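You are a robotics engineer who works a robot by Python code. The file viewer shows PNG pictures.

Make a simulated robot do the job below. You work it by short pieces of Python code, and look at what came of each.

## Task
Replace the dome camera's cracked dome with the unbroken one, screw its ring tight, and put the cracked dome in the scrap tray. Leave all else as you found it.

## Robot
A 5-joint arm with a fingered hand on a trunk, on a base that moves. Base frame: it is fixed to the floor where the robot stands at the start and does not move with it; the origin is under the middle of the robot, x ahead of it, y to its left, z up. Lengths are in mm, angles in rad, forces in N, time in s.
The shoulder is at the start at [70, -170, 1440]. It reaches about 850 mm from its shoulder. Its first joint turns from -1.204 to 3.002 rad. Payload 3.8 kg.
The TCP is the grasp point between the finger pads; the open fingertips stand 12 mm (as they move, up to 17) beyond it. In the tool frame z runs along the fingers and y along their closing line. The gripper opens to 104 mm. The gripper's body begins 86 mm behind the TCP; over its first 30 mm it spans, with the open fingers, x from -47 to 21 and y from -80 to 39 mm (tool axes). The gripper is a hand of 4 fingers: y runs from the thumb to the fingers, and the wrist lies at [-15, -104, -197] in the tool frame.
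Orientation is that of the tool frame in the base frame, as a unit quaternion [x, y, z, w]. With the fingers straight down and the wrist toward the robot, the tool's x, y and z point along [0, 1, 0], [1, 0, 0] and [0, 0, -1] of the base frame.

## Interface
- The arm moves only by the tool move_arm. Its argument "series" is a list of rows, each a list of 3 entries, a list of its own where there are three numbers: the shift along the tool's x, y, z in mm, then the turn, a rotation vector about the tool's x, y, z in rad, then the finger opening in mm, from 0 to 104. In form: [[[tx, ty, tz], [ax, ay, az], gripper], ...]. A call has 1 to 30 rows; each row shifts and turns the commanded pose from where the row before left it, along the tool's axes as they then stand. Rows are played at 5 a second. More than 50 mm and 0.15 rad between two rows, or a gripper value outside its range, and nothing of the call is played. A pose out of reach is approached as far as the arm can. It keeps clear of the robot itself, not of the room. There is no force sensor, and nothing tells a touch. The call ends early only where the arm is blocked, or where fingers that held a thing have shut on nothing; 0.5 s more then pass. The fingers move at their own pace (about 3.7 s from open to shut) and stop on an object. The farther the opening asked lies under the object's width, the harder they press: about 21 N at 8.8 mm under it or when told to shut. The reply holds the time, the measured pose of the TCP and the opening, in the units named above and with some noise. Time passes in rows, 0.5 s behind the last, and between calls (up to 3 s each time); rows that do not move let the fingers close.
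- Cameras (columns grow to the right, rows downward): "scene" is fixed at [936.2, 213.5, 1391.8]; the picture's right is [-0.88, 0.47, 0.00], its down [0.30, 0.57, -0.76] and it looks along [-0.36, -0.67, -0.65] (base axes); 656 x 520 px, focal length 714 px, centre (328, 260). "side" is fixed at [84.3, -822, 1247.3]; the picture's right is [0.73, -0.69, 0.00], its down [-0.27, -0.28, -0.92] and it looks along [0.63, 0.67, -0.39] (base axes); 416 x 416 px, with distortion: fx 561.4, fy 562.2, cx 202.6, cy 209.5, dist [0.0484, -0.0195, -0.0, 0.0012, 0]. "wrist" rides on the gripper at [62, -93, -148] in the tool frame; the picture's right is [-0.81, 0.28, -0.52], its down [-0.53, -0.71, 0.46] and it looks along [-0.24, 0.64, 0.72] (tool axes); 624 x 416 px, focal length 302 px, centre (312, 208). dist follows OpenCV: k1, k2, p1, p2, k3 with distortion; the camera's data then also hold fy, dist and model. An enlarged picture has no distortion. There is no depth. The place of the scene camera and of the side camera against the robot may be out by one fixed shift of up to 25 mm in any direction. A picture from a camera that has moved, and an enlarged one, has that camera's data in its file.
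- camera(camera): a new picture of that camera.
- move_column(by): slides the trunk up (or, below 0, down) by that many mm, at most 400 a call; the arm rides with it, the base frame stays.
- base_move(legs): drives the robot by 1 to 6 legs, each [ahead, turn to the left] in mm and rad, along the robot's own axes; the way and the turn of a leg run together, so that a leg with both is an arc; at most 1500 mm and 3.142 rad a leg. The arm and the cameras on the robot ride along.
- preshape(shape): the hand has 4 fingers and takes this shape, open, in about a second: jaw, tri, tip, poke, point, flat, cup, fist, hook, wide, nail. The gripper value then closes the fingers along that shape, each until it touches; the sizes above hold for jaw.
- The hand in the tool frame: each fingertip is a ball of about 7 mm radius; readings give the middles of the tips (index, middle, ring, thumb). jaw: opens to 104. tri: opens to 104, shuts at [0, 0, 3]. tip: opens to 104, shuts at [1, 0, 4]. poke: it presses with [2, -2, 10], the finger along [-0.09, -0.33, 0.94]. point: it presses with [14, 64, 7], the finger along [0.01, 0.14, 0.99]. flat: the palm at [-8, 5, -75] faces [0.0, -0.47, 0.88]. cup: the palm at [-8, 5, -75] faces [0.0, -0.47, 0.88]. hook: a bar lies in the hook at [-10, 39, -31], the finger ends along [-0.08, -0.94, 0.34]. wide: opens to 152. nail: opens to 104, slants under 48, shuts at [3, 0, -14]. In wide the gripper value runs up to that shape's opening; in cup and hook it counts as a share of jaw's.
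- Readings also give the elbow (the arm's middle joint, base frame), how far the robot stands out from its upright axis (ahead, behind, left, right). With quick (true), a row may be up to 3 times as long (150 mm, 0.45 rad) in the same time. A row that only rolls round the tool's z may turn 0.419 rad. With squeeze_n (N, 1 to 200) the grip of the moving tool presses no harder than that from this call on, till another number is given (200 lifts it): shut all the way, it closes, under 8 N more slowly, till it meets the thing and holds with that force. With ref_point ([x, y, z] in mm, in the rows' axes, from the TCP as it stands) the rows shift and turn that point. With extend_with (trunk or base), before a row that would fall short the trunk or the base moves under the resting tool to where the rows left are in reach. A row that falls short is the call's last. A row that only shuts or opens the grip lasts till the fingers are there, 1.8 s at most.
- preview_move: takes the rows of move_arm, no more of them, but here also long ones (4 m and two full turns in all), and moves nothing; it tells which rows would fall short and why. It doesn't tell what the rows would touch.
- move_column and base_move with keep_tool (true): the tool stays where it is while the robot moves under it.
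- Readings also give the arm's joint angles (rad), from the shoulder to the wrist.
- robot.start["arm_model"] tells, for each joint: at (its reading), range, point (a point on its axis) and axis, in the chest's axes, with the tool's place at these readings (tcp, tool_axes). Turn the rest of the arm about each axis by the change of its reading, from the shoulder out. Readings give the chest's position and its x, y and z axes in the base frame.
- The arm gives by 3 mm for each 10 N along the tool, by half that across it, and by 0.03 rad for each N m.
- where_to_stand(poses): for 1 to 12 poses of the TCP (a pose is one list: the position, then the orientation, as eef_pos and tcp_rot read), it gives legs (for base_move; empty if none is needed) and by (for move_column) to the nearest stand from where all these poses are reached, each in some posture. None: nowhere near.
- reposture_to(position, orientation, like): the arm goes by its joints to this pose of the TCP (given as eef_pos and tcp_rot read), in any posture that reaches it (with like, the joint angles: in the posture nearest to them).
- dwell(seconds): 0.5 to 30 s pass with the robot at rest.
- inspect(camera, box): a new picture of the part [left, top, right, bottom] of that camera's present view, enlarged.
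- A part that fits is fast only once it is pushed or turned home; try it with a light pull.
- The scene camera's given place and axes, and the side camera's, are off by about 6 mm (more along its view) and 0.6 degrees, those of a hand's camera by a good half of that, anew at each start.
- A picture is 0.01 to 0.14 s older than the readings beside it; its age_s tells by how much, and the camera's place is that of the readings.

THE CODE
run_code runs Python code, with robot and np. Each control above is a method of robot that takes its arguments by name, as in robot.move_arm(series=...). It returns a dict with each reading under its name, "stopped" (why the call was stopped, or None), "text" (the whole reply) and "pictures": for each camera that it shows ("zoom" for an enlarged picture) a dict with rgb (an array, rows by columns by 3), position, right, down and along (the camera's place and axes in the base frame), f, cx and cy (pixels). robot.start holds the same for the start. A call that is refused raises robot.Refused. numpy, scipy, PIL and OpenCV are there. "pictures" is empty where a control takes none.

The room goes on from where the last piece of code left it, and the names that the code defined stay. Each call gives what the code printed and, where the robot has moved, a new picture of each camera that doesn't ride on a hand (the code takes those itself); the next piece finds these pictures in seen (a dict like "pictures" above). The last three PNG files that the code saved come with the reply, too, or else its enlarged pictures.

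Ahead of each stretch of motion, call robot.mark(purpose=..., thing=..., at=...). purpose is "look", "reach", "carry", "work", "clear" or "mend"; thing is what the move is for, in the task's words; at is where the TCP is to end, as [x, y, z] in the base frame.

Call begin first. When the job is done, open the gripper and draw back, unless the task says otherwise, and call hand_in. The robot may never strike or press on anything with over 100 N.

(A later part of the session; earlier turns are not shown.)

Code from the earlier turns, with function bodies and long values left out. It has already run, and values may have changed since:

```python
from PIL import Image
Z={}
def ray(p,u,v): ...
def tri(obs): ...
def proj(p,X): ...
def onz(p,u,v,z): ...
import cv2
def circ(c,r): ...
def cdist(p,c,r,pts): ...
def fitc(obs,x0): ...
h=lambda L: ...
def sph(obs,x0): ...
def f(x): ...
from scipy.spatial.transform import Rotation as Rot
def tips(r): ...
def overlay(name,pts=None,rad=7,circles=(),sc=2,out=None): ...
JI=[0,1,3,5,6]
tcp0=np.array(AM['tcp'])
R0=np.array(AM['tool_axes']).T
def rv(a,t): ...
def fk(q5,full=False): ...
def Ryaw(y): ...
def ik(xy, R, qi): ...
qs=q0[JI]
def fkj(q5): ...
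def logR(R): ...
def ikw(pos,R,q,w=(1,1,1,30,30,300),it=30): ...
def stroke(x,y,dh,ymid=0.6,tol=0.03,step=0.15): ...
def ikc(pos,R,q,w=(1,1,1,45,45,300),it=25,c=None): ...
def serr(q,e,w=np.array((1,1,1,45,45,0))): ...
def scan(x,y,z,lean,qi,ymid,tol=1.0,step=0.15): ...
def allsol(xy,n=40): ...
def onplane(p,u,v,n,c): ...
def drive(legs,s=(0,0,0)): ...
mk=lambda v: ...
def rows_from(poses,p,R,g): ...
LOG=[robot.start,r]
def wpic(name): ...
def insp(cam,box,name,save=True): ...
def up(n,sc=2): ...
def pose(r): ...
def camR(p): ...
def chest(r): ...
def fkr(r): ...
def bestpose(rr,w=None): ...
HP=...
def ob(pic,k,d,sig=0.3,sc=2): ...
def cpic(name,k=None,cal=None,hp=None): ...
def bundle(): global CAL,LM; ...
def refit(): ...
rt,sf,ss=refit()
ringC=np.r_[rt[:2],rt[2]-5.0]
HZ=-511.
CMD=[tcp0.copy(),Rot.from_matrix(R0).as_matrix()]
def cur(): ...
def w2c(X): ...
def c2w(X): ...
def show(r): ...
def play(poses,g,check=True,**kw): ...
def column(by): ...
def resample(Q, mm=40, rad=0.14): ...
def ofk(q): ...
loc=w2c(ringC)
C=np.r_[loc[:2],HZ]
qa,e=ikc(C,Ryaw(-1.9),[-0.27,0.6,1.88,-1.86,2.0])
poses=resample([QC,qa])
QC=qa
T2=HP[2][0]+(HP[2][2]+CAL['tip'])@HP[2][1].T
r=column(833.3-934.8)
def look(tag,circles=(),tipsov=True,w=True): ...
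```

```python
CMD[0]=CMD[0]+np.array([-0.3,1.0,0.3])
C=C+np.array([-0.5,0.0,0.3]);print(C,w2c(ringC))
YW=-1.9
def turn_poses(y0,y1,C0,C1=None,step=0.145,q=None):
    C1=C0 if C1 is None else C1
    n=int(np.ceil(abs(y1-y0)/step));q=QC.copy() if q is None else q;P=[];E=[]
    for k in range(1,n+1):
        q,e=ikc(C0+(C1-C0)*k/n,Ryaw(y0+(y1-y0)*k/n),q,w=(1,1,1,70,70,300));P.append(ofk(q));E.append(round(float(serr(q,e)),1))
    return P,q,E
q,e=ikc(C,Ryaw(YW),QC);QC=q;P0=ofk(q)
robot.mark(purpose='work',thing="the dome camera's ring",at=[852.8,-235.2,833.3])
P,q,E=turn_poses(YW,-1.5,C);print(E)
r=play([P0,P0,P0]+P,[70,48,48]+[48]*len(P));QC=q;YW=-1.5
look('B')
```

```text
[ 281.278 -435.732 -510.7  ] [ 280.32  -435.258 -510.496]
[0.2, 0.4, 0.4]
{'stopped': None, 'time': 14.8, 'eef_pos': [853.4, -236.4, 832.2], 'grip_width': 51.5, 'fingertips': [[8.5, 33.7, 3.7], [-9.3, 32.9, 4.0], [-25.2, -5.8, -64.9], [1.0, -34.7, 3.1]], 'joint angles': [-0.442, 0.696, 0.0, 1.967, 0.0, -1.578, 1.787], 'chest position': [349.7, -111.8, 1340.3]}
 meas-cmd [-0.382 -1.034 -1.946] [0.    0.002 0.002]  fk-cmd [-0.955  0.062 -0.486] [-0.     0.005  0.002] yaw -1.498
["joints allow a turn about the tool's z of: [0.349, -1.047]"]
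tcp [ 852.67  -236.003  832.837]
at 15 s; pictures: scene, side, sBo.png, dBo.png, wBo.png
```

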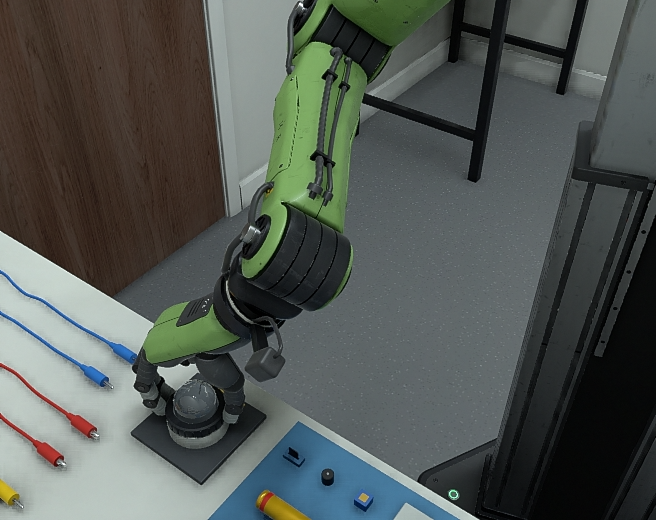

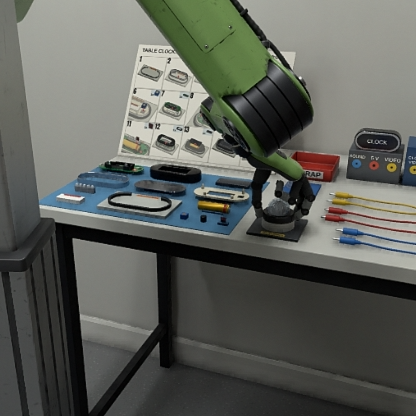

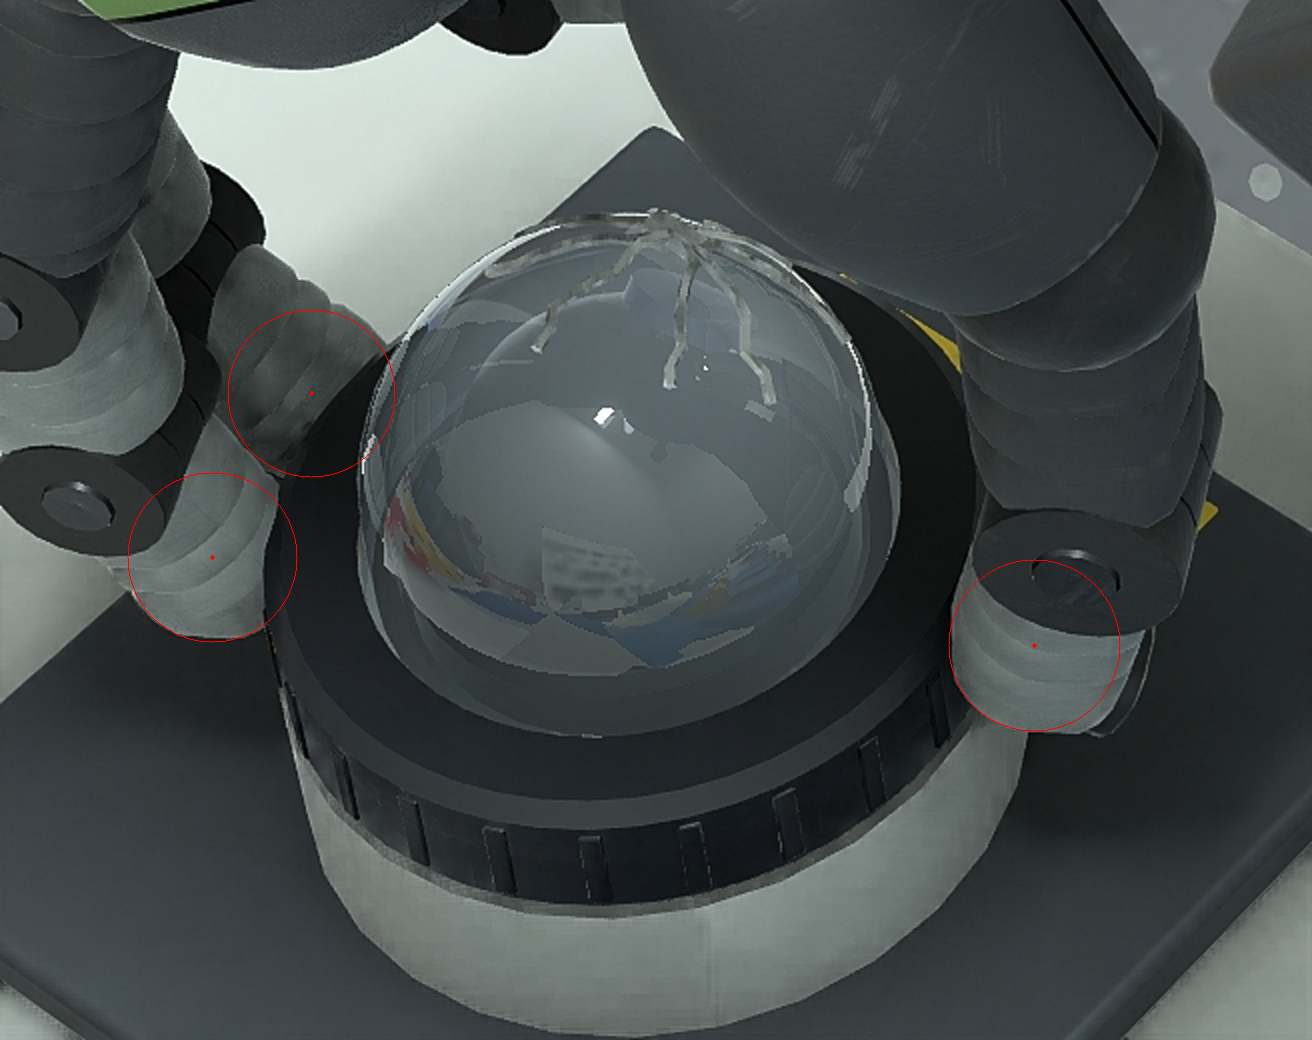

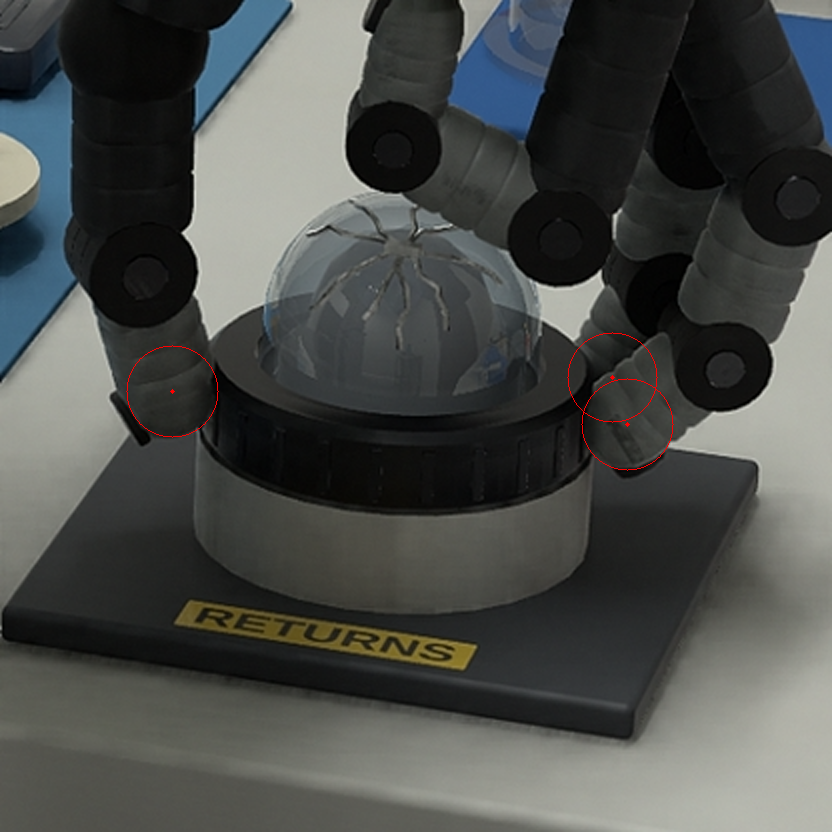

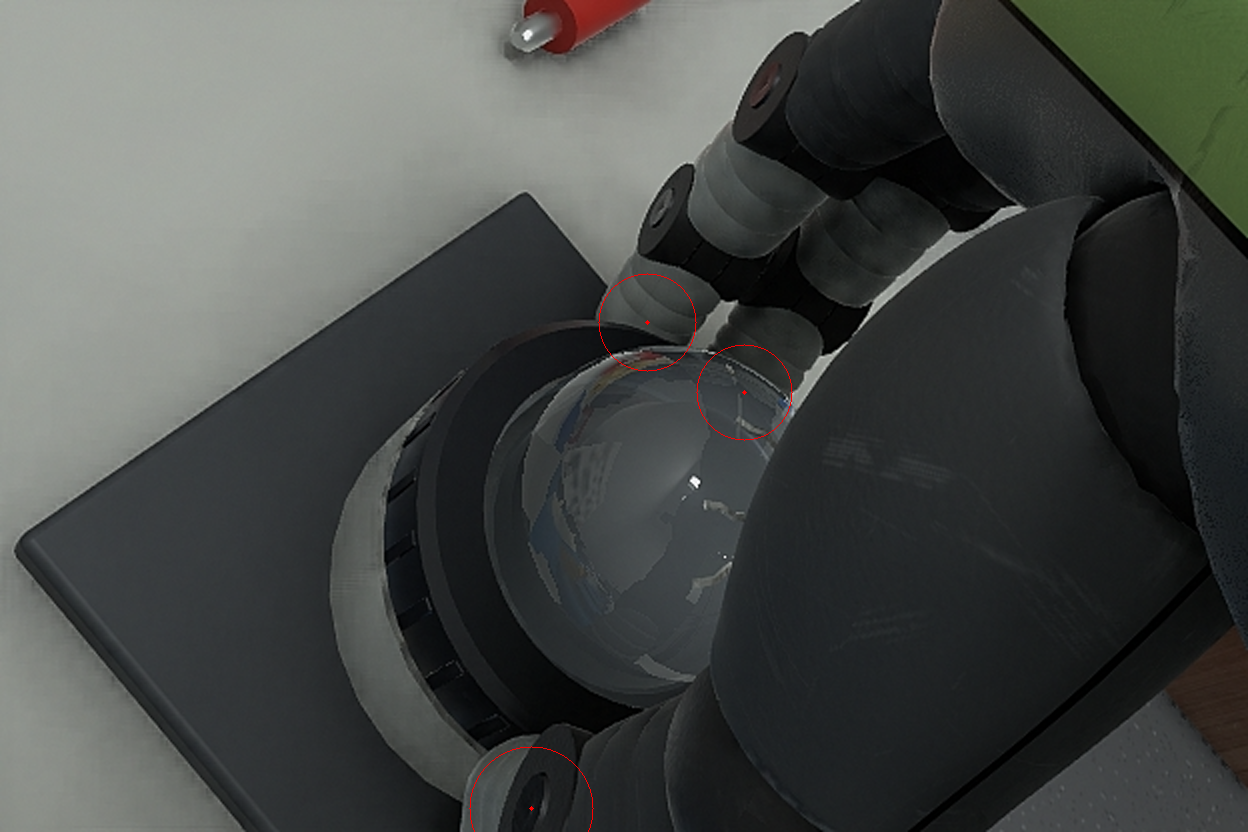

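```python
C=C+np.array([-0.3,0.4,0])
C1=C+[0,0,0.6]
P,q,E=turn_poses(YW,-0.05,C,C1);print(E)
r=play(P,48);QC=q;YW=-0.05;C=C1
AXY=np.array([852.8,-235.2])
def unwrap(name,rad=29.6,z0=815,z1=850,span=1.2,hp=None,cen=None):
    cen=AXY if cen is None else cen
    p=cpic(name,hp=Z[name].get('hp'));a0=np.arctan2(*(p['position'][:2]-cen)[::-1])
    A,Zz=np.meshgrid(a0+np.linspace(-span,span,900),np.arange(z1,z0,-0.1))
    U=proj(p,np.stack([cen[0]+rad*np.cos(A),cen[1]+rad*np.sin(A),Zz],-1)).astype(np.float32)
    im=cv2.remap(p['rgb'],U[...,0],U[...,1],cv2.INTER_CUBIC)
    return (255*(im/255.)**0.6).astype(np.uint8)
def cmp(names,out='cmp',**k):
    L=[]
    for n in names:
        im=unwrap(n,**k).copy();cv2.putText(im,n,(5,20),0,0.7,(255,0,0),2)
        for i in range(0,im.shape[0],10): im[i,440:(460 if i%50==0 else 446)]=(255,0,0)
        L.append(im)
    Image.fromarray(np.vstack(L)).save(out+'.png')
look('C',tipsov=False);cmp(['sA','sB','sC'])
```

```text
[0.3, 0.1, 0.0, 0.2, 0.2, 0.0, 0.3, 0.6, 0.8, 0.6]
{'stopped': None, 'time': 17.3, 'eef_pos': [853.5, -235.6, 831.9], 'grip_width': 51.7, 'fingertips': [[8.5, 33.7, 3.7], [-9.3, 32.9, 4.0], [-25.7, -3.3, -66.4], [-0.5, -35.2, 2.2]], 'joint angles': [-0.925, 1.227, 0.0, 1.833, 0.0, -0.286, 1.264], 'chest position': [349.7, -111.7, 1340.3]}
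 meas-cmd [ 0.22  -1.135 -2.525] [ 0.002 -0.006  0.008]  fk-cmd [ 0.175 -0.119 -0.693] [ 0.003 -0.005  0.007] yaw -0.043
["joints allow a turn about the tool's z of: [0.524, 0.0]"]
tcp [ 853.526 -234.836  832.515]
at 17 s; pictures: scene, side, dCo.png, wCo.png, cmp.png
```

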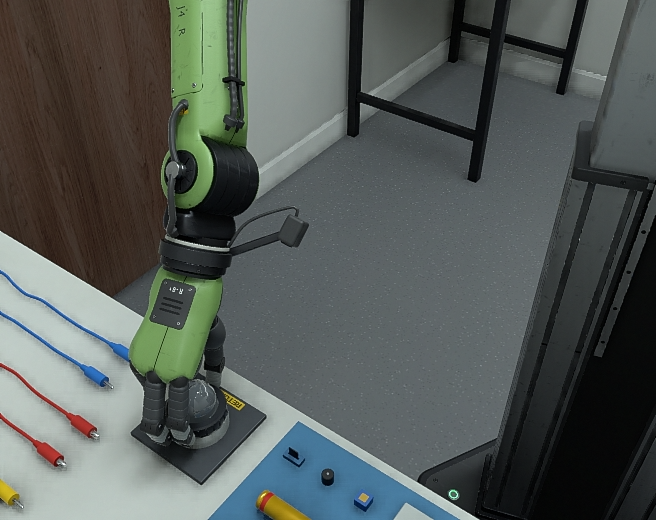

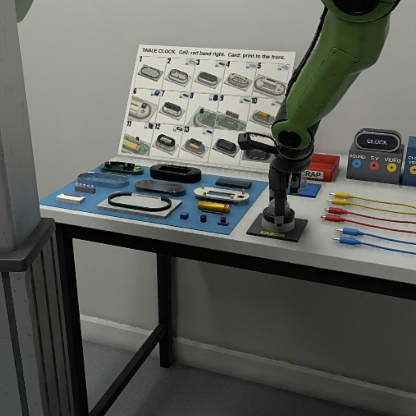

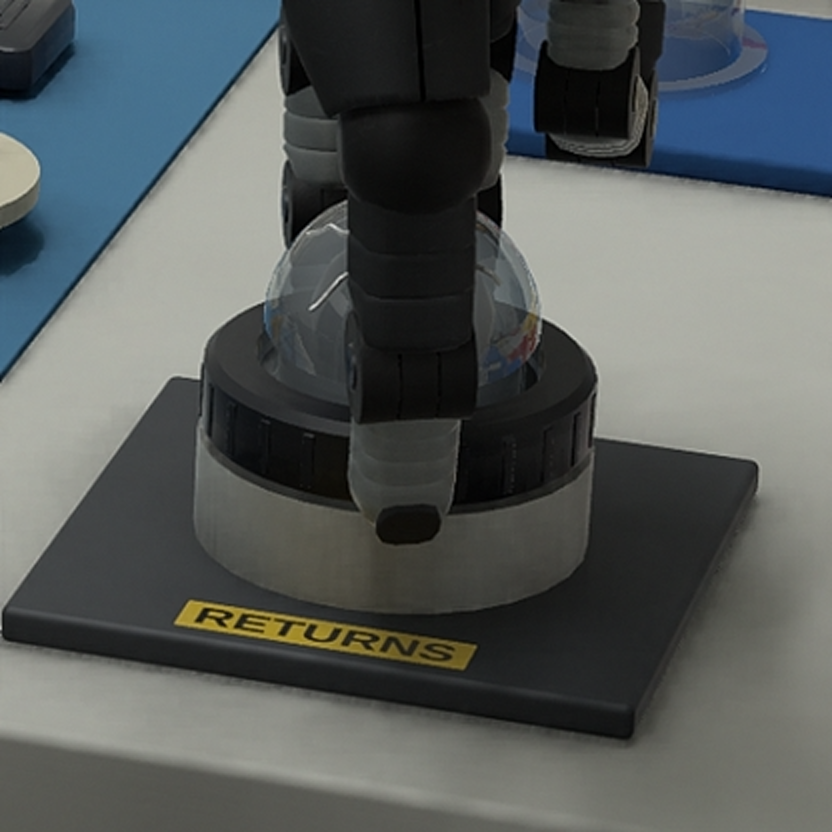

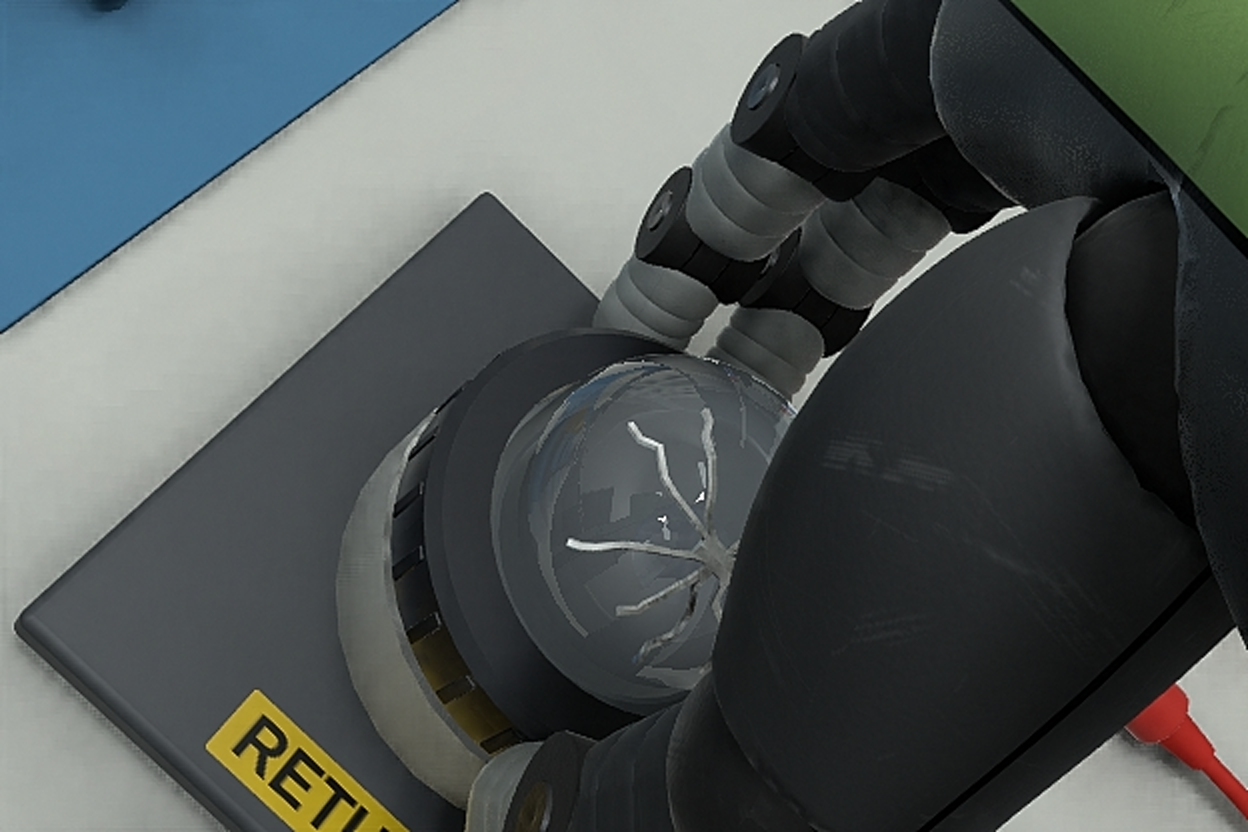

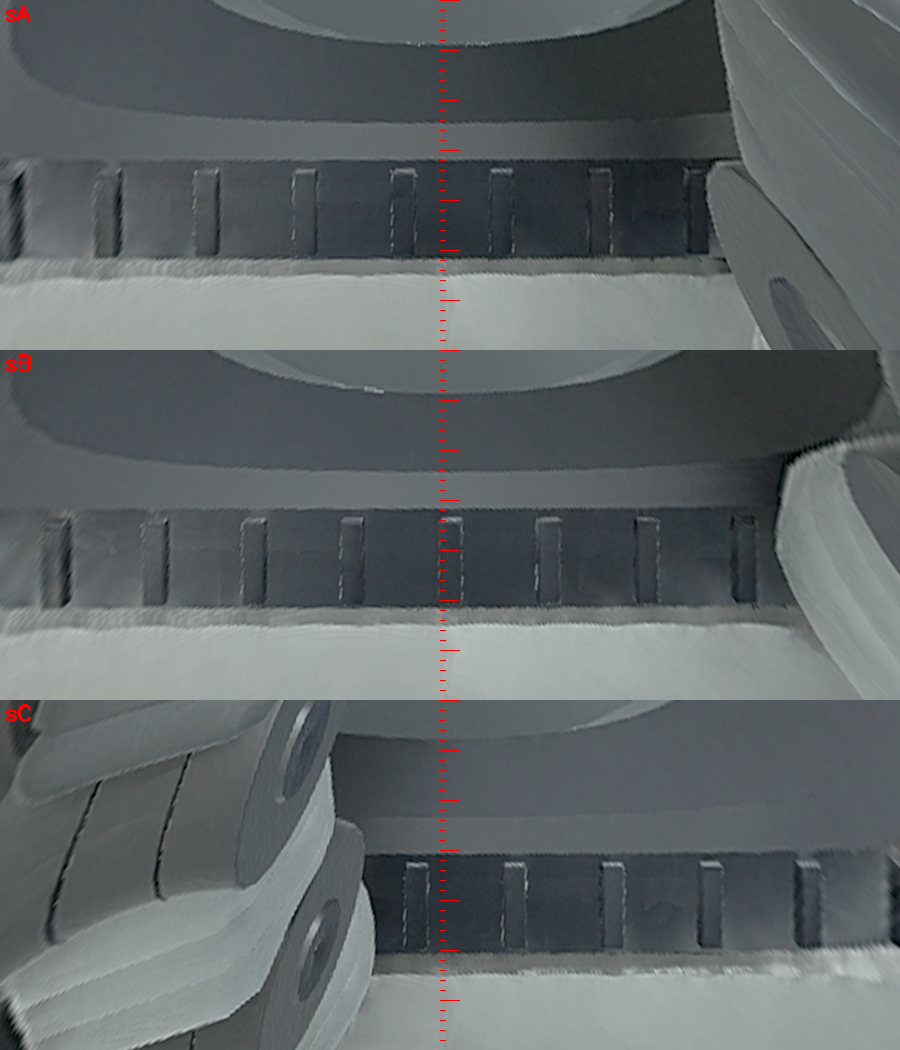

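```python
def ringmeas(name,c0=390,c1=690):
    im=unwrap(name).astype(float).mean(2)[:,c0:c1];pr=im.mean(1);d=np.gradient(cv2.GaussianBlur(pr[:,None],(1,5),1)[:,0])
    # band of 9.9 mm: step down at its top, step up at its bottom
    sc_=np.array([np.clip(d[i+99],0,6)-np.clip(d[i],-6,0)*2 for i in range(0,175)]);i=int(np.argmax(sc_))
    w=np.clip(d[i+95:i+104],0,None)**2;zb=850-0.1*(w@np.arange(i+95,i+104))/w.sum()
    band=im[i+20:i+85].mean(0);band-=np.polyval(np.polyfit(np.arange(len(band)),band,2),np.arange(len(band)))
    a=np.linspace(-1.2,1.2,900)[c0:c1];ph=np.angle((band*np.exp(24j*a)).sum())/24
    return round(float(zb),2),round(float(np.degrees(ph)),1)
print([ringmeas(n) for n in ('sA','sB','sC')])
def regrip_turn(ya,yb,za,zb,op=66,cl=48,**kw):
    global QC,YW,C
    Ca=np.r_[C[:2],za];Cb=np.r_[C[:2],zb]
    P0=(CMD[0].copy(),CMD[1].copy())
    P1,q,E1=turn_poses(YW,ya,C,Ca,step=0.148)
    P2,q,E2=turn_poses(ya,yb,Ca,Cb,step=0.148,q=q);print(max(E1),E2)
    r=play([P0]+P1+[P1[-1]]+P2,[op]*(1+len(P1))+[cl]*(1+len(P2)),**kw);QC=q;YW=yb;C=Cb;return r
r=regrip_turn(-1.95,-0.05,-511,-509.2)
look('D',tipsov=False);cmp(['sA','sC','sD']);print(ringmeas('sD'))
```

```text
[(824.18, 6.2), (824.29, 0.5), (824.68, -4.6)]
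0.8 [0.1, 0.4, 0.4, 0.3, 0.1, 0.1, 0.2, 0.2, 0.0, 0.3, 0.7, 0.9, 0.8]
{'stopped': None, 'time': 25.1, 'eef_pos': [853.9, -235.1, 832.1], 'grip_width': 51.6, 'fingertips': [[8.5, 33.7, 3.7], [-9.3, 32.9, 4.0], [-25.7, -3.3, -66.4], [-0.4, -34.1, 1.9]], 'joint angles': [-0.93, 1.239, 0.0, 1.845, 0.0, -0.309, 1.274], 'chest position': [352.0, -112.5, 1337.4]}
 meas-cmd [-0.349  0.832 -0.015] [-0.004 -0.001  0.001]  fk-cmd [ 0.158 -0.5    0.093] [-0.006  0.001  0.002] yaw -0.048
["joints allow a turn about the tool's z of: [0.349, 0.0]"]
tcp [ 854.315 -235.295  832.18 ]
(825.32, -1.0)
at 25 s; pictures: scene, side, dDo.png, wDo.png, cmp.png
```

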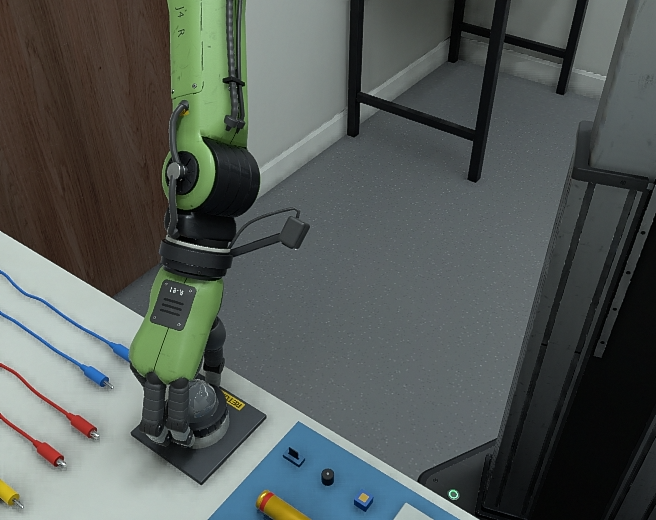

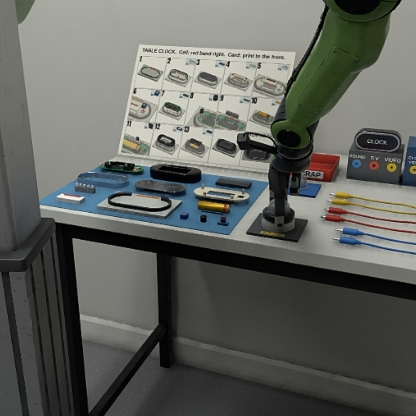

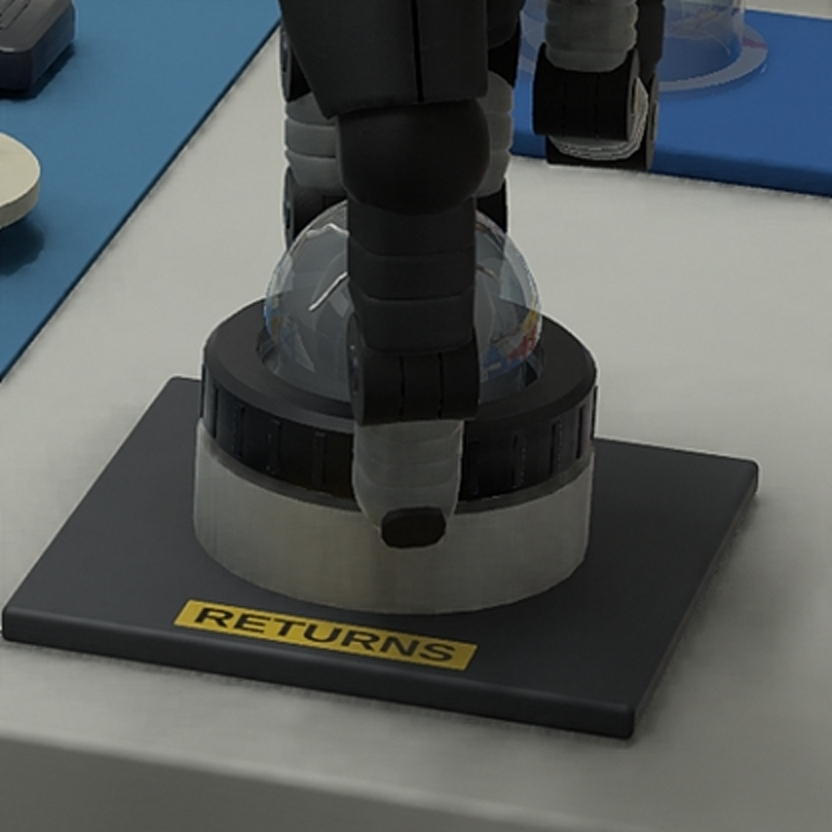

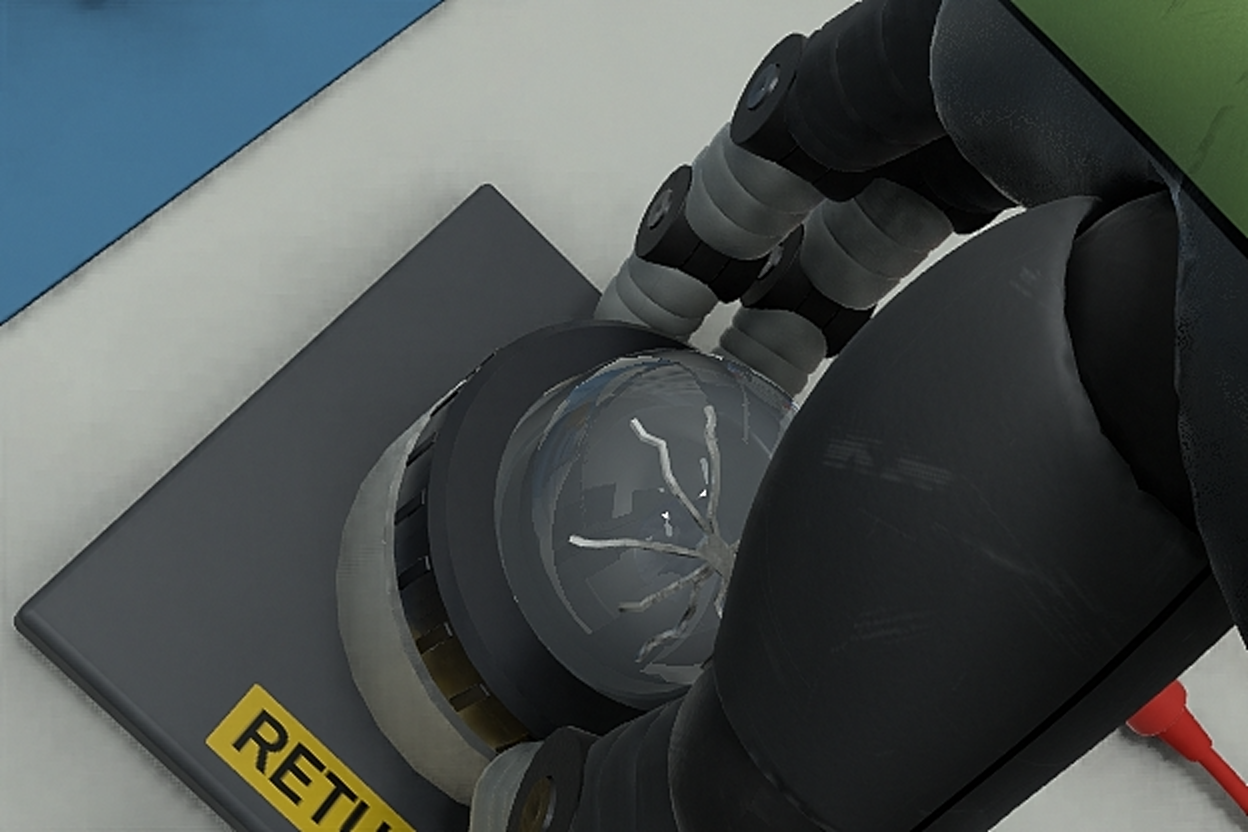

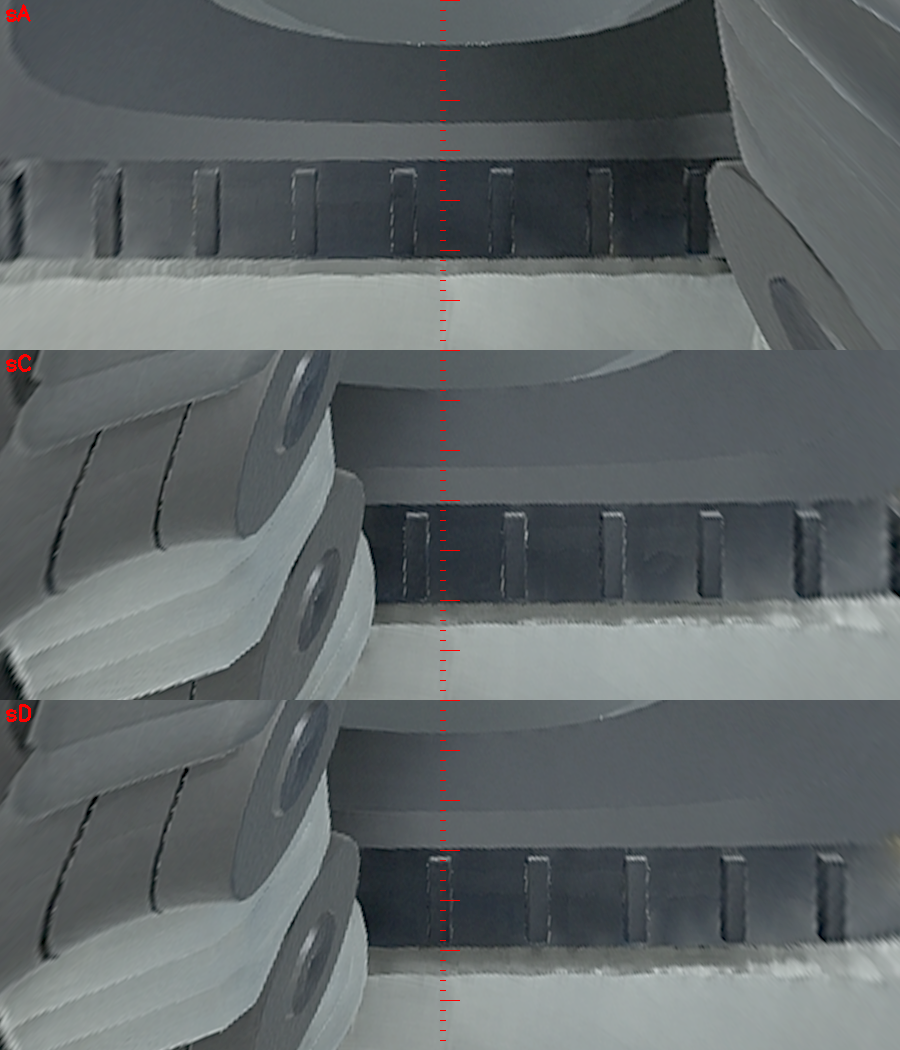

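```python
for r in LOG: print(r['time'],r['trunk travel left (down, up)'],r['chest position'],r['robot x, y, heading'],r['elbow'],r['eef_pos'],r['chest axes'][0])
```

```text
0.0 [-893.0, 47.0] [-0.4, -0.1, 1439.9] [-1.2, 3.7, 0.003] [9.6, -494.4, 1361.1] [287.3, -473.8, 933.1] [1.0, 0.0, 0.0]
6.4 [-893.0, 47.0] [348.9, -112.0, 1440.4] [351.0, -110.5, 0.753] [695.7, -462.2, 1358.4] [883.5, -258.2, 935.7] [0.7268, 0.6868, 0.0001]
7.3 [-893.0, 47.0] [348.9, -111.9, 1440.4] [351.0, -110.6, 0.751] [695.7, -462.2, 1358.4] [883.3, -258.7, 935.6] [0.7273, 0.6863, 0.0]
10.9 [-893.0, 47.0] [349.1, -112.1, 1440.4] [351.0, -110.6, 0.751] [613.9, -364.4, 1167.7] [851.5, -235.0, 934.9] [0.7272, 0.6864, 0.0001]
12.6 [-791.0, 149.0] [350.1, -111.2, 1339.4] [351.0, -110.6, 0.751] [614.5, -364.2, 1063.7] [851.9, -234.1, 834.1] [0.7272, 0.6864, 0.0001]
14.8 [-791.0, 149.0] [349.7, -111.8, 1340.3] [351.0, -110.6, 0.751] [601.7, -401.4, 1087.7] [853.4, -236.4, 832.2] [0.7272, 0.6864, -0.0002]
17.3 [-791.0, 149.0] [349.7, -111.7, 1340.3] [351.0, -110.6, 0.751] [683.8, -468.9, 1248.7] [853.5, -235.6, 831.9] [0.7272, 0.6864, -0.0003]
25.1 [-791.0, 149.0] [352.0, -112.5, 1337.4] [351.0, -110.5, 0.751] [684.7, -467.3, 1247.0] [853.9, -235.1, 832.1] [0.7272, 0.6864, -0.0003]
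at 25 s; pictures: none, as the robot has not moved
```

```python
C[:2]=[280.6,-435.2]
r=regrip_turn(-1.95,-0.05,-510.5,-508.5)
look('E',tipsov=False);cmp(['sA','sD','sE']);print(ringmeas('sE'))
```

```text
1.0 [0.1, 0.3, 0.4, 0.3, 0.1, 0.1, 0.2, 0.2, 0.0, 0.4, 0.8, 1.1, 1.0]
{'stopped': None, 'time': 33.1, 'eef_pos': [853.4, -236.4, 833.3], 'grip_width': 51.6, 'fingertips': [[8.0, 33.7, 4.1], [-9.3, 32.9, 4.0], [-25.7, -3.3, -66.4], [-0.9, -34.1, 3.0]], 'joint angles': [-0.927, 1.232, 0.0, 1.836, 0.0, -0.293, 1.269], 'chest position': [349.7, -111.3, 1338.3]}
 meas-cmd [-0.595 -2.292 -0.461] [-0.    -0.008  0.004]  fk-cmd [ 0.403 -0.825 -1.594] [ 0.    -0.008  0.005] yaw -0.045
["joints allow a turn about the tool's z of: [0.349, 0.0]"]
tcp [ 852.924 -235.347  832.918]
(825.93, 2.9)
at 33 s; pictures: scene, side, dEo.png, wEo.png, cmp.png
```

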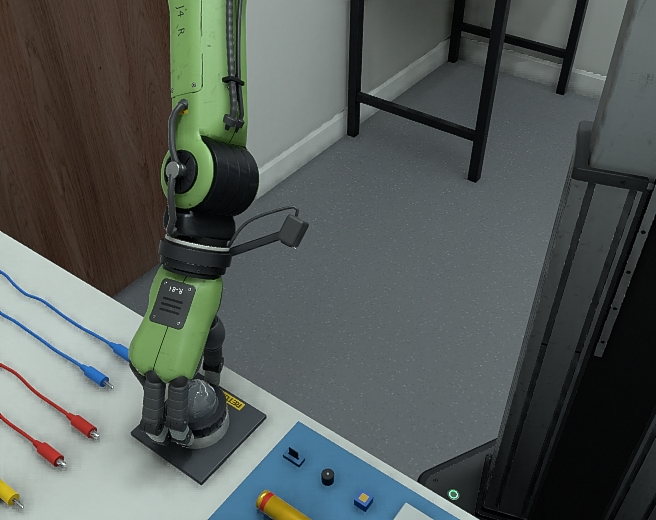

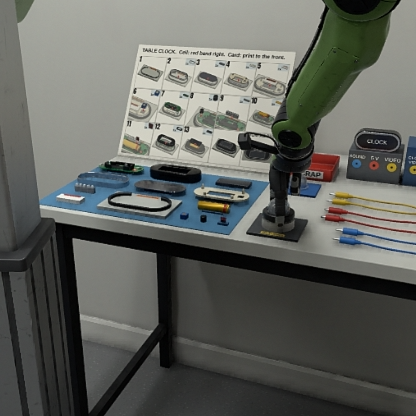

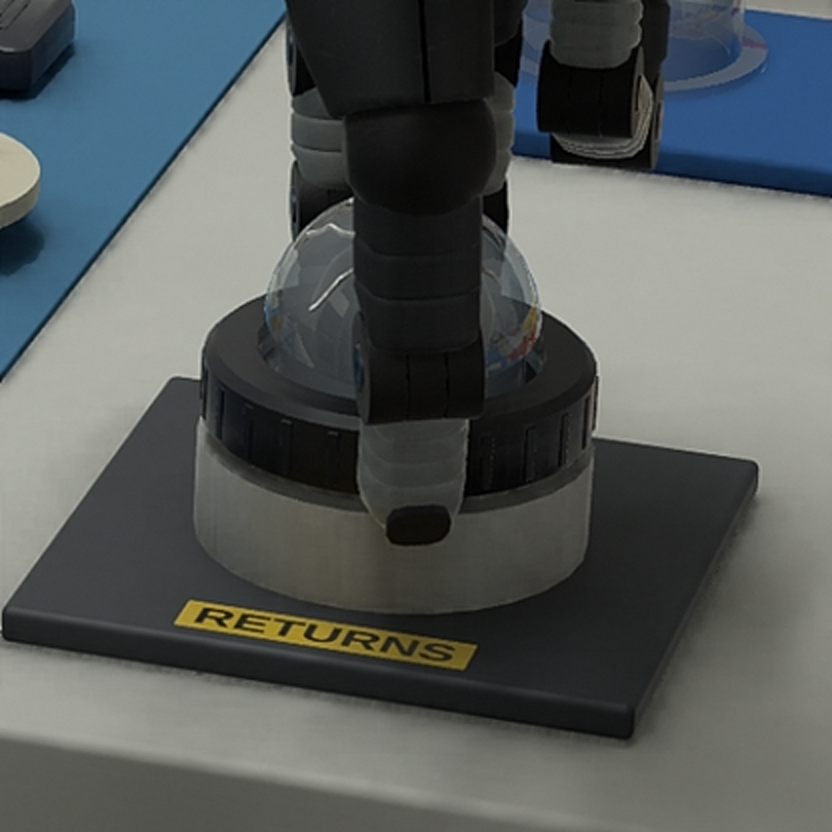

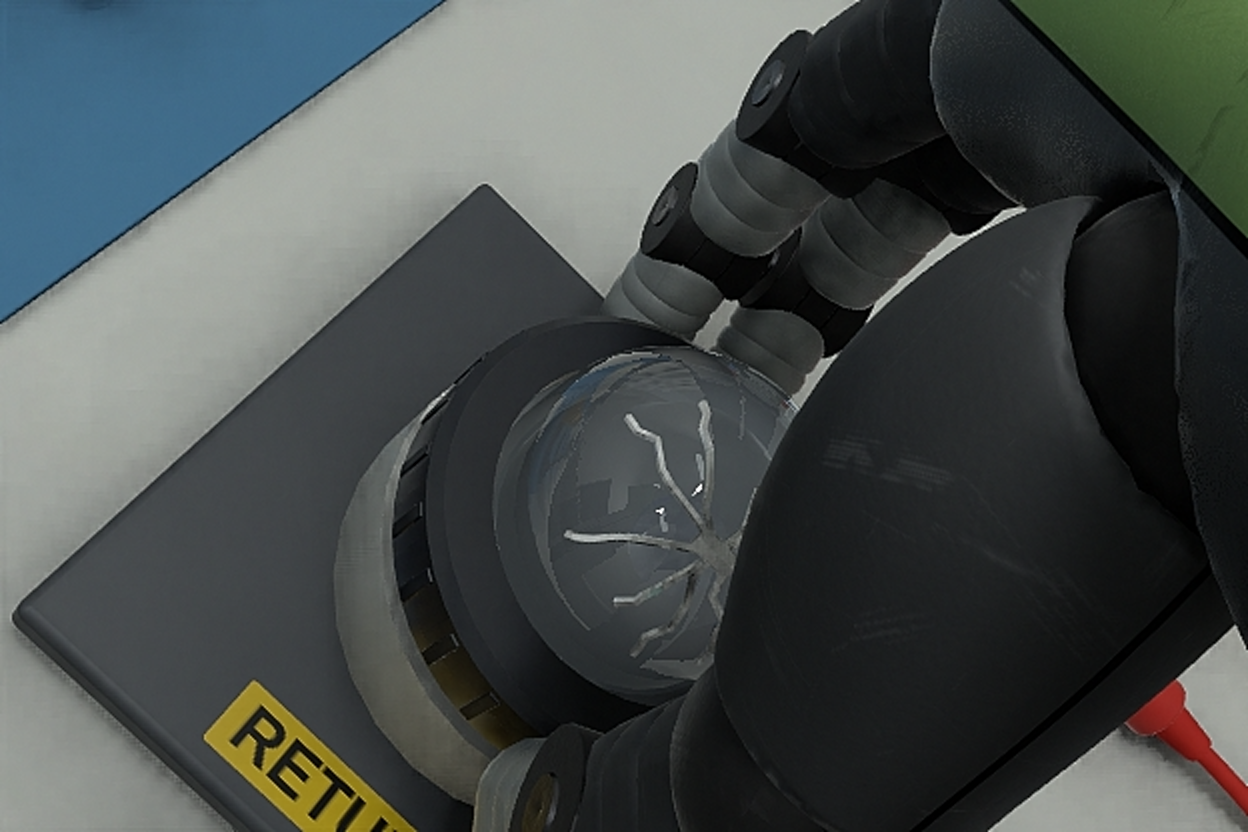

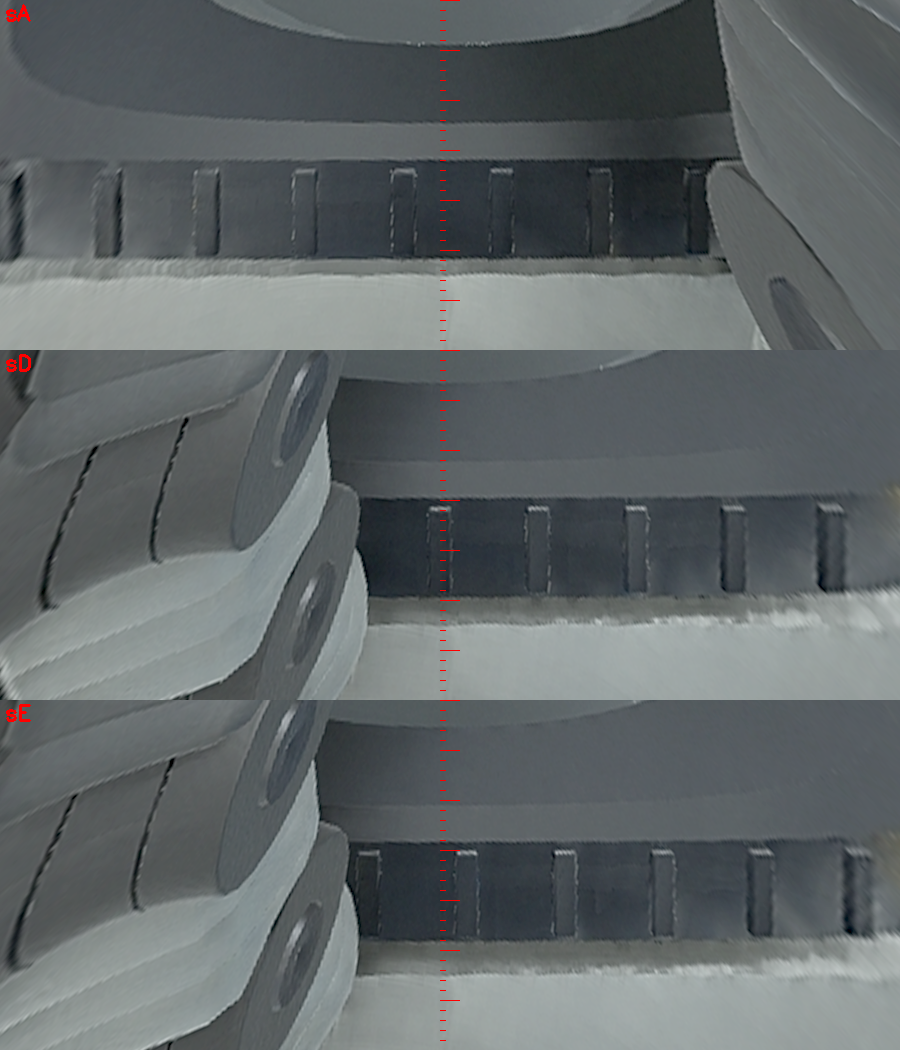

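```python
C[:2]=[280.9,-435.2]
r=regrip_turn(-1.95,-0.05,-510.0,-508.0)
look('F',tipsov=False);cmp(['sA','sE','sF']);print(ringmeas('sF'))
```

```text
1.0 [0.1, 0.3, 0.4, 0.3, 0.1, 0.1, 0.2, 0.2, 0.0, 0.4, 0.8, 1.1, 1.1]
{'stopped': None, 'time': 40.7, 'eef_pos': [853.6, -234.9, 834.1], 'grip_width': 51.7, 'fingertips': [[8.0, 33.7, 4.1], [-10.0, 32.7, 3.6], [-26.7, -3.2, -64.6], [-0.7, -35.8, 2.8]], 'joint angles': [-0.932, 1.244, 0.0, 1.841, 0.0, -0.297, 1.283], 'chest position': [350.0, -112.7, 1338.3]}
 meas-cmd [ 1.078 -0.037 -0.166] [ 0.    -0.004 -0.   ]  fk-cmd [ 0.594 -0.397 -0.589] [ 0.002 -0.005  0.003] yaw -0.047
["joints allow a turn about the tool's z of: [0.349, 0.0]"]
tcp [ 853.836 -234.692  833.783]
(826.54, 7.4)
at 41 s; pictures: scene, side, dFo.png, wFo.png, cmp.png
```

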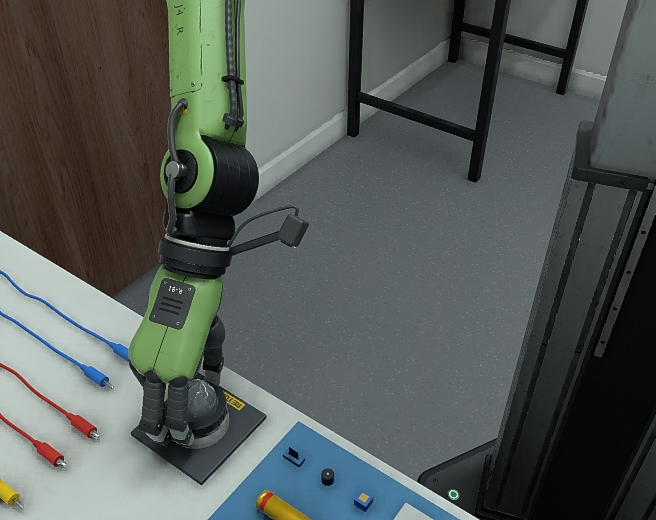

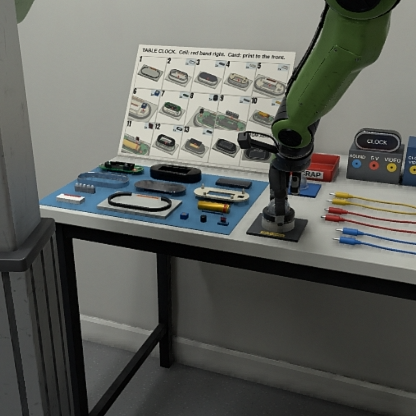

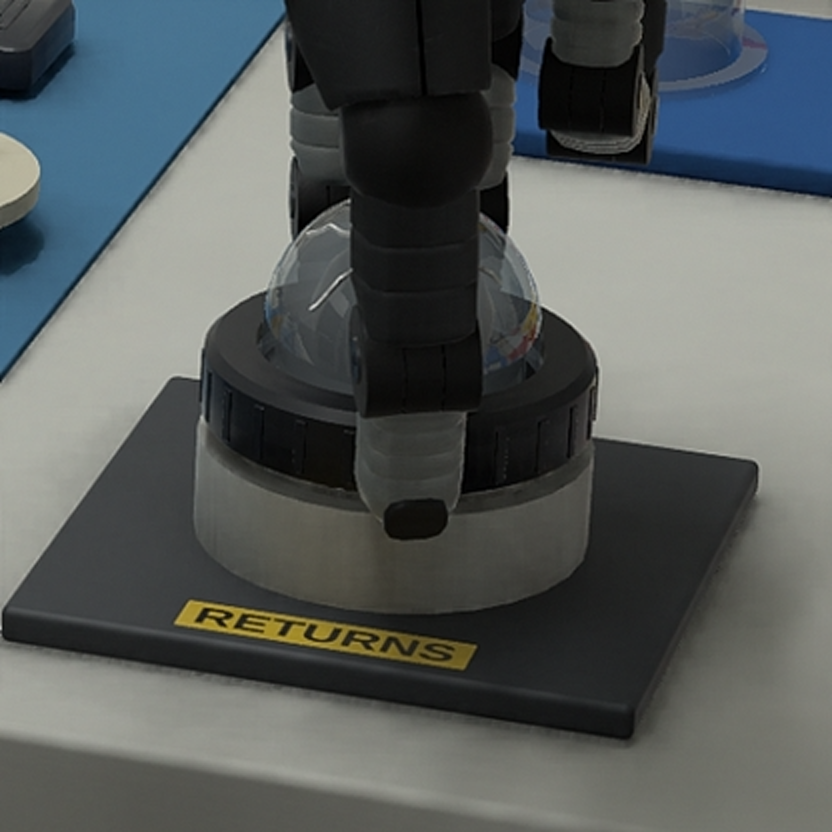

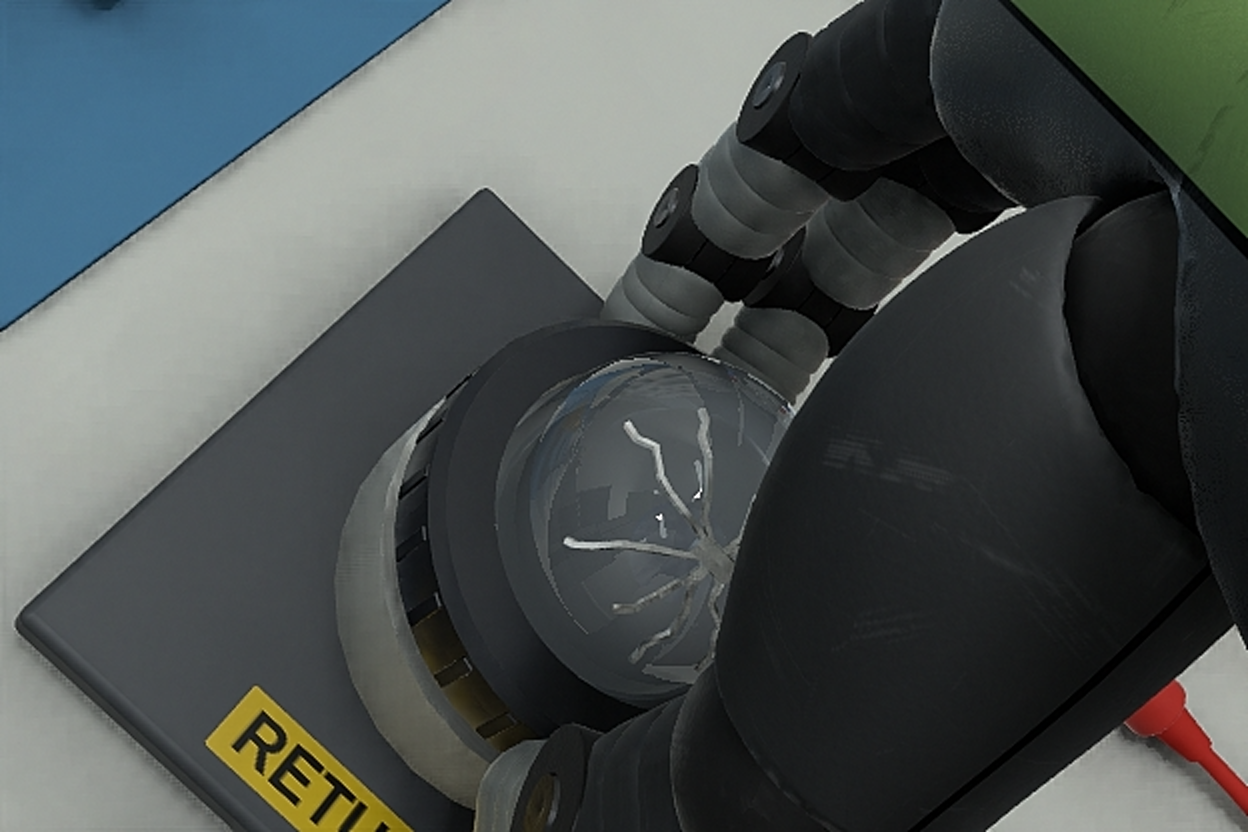

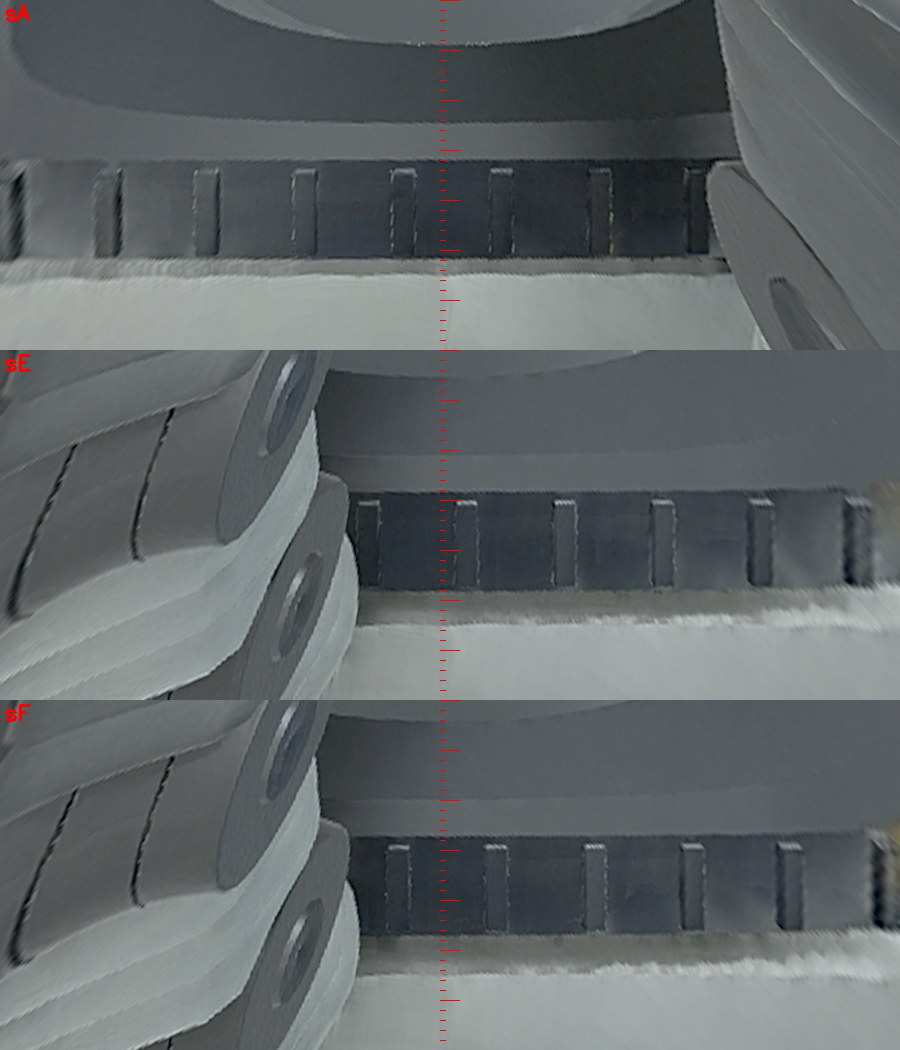

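```python
r=column(3)
insp('scene',[143,362,253,449],'sG',0);print(ringmeas('sG'),r['trunk travel left (down, up)'])
```

```text
{'stopped': None, 'time': 41.3, 'eef_pos': [853.1, -236.3, 835.2], 'grip_width': 51.5, 'fingertips': [[8.0, 33.7, 4.1], [-8.8, 35.2, 4.3], [-26.7, -3.2, -64.6], [-0.2, -34.2, 2.5]], 'joint angles': [-0.935, 1.244, 0.0, 1.84, 0.0, -0.295, 1.285], 'chest position': [351.6, -112.6, 1341.9]}
 meas-cmd [-1.142 -0.081 -2.144] [ 0.003 -0.002  0.004]  fk-cmd [-0.879 -0.385 -1.255] [ 0.004 -0.002  0.002] yaw -0.048
(826.58, -7.4) [-794.0, 146.0]
at 41 s; pictures: scene, side, 158_zoom.png
```

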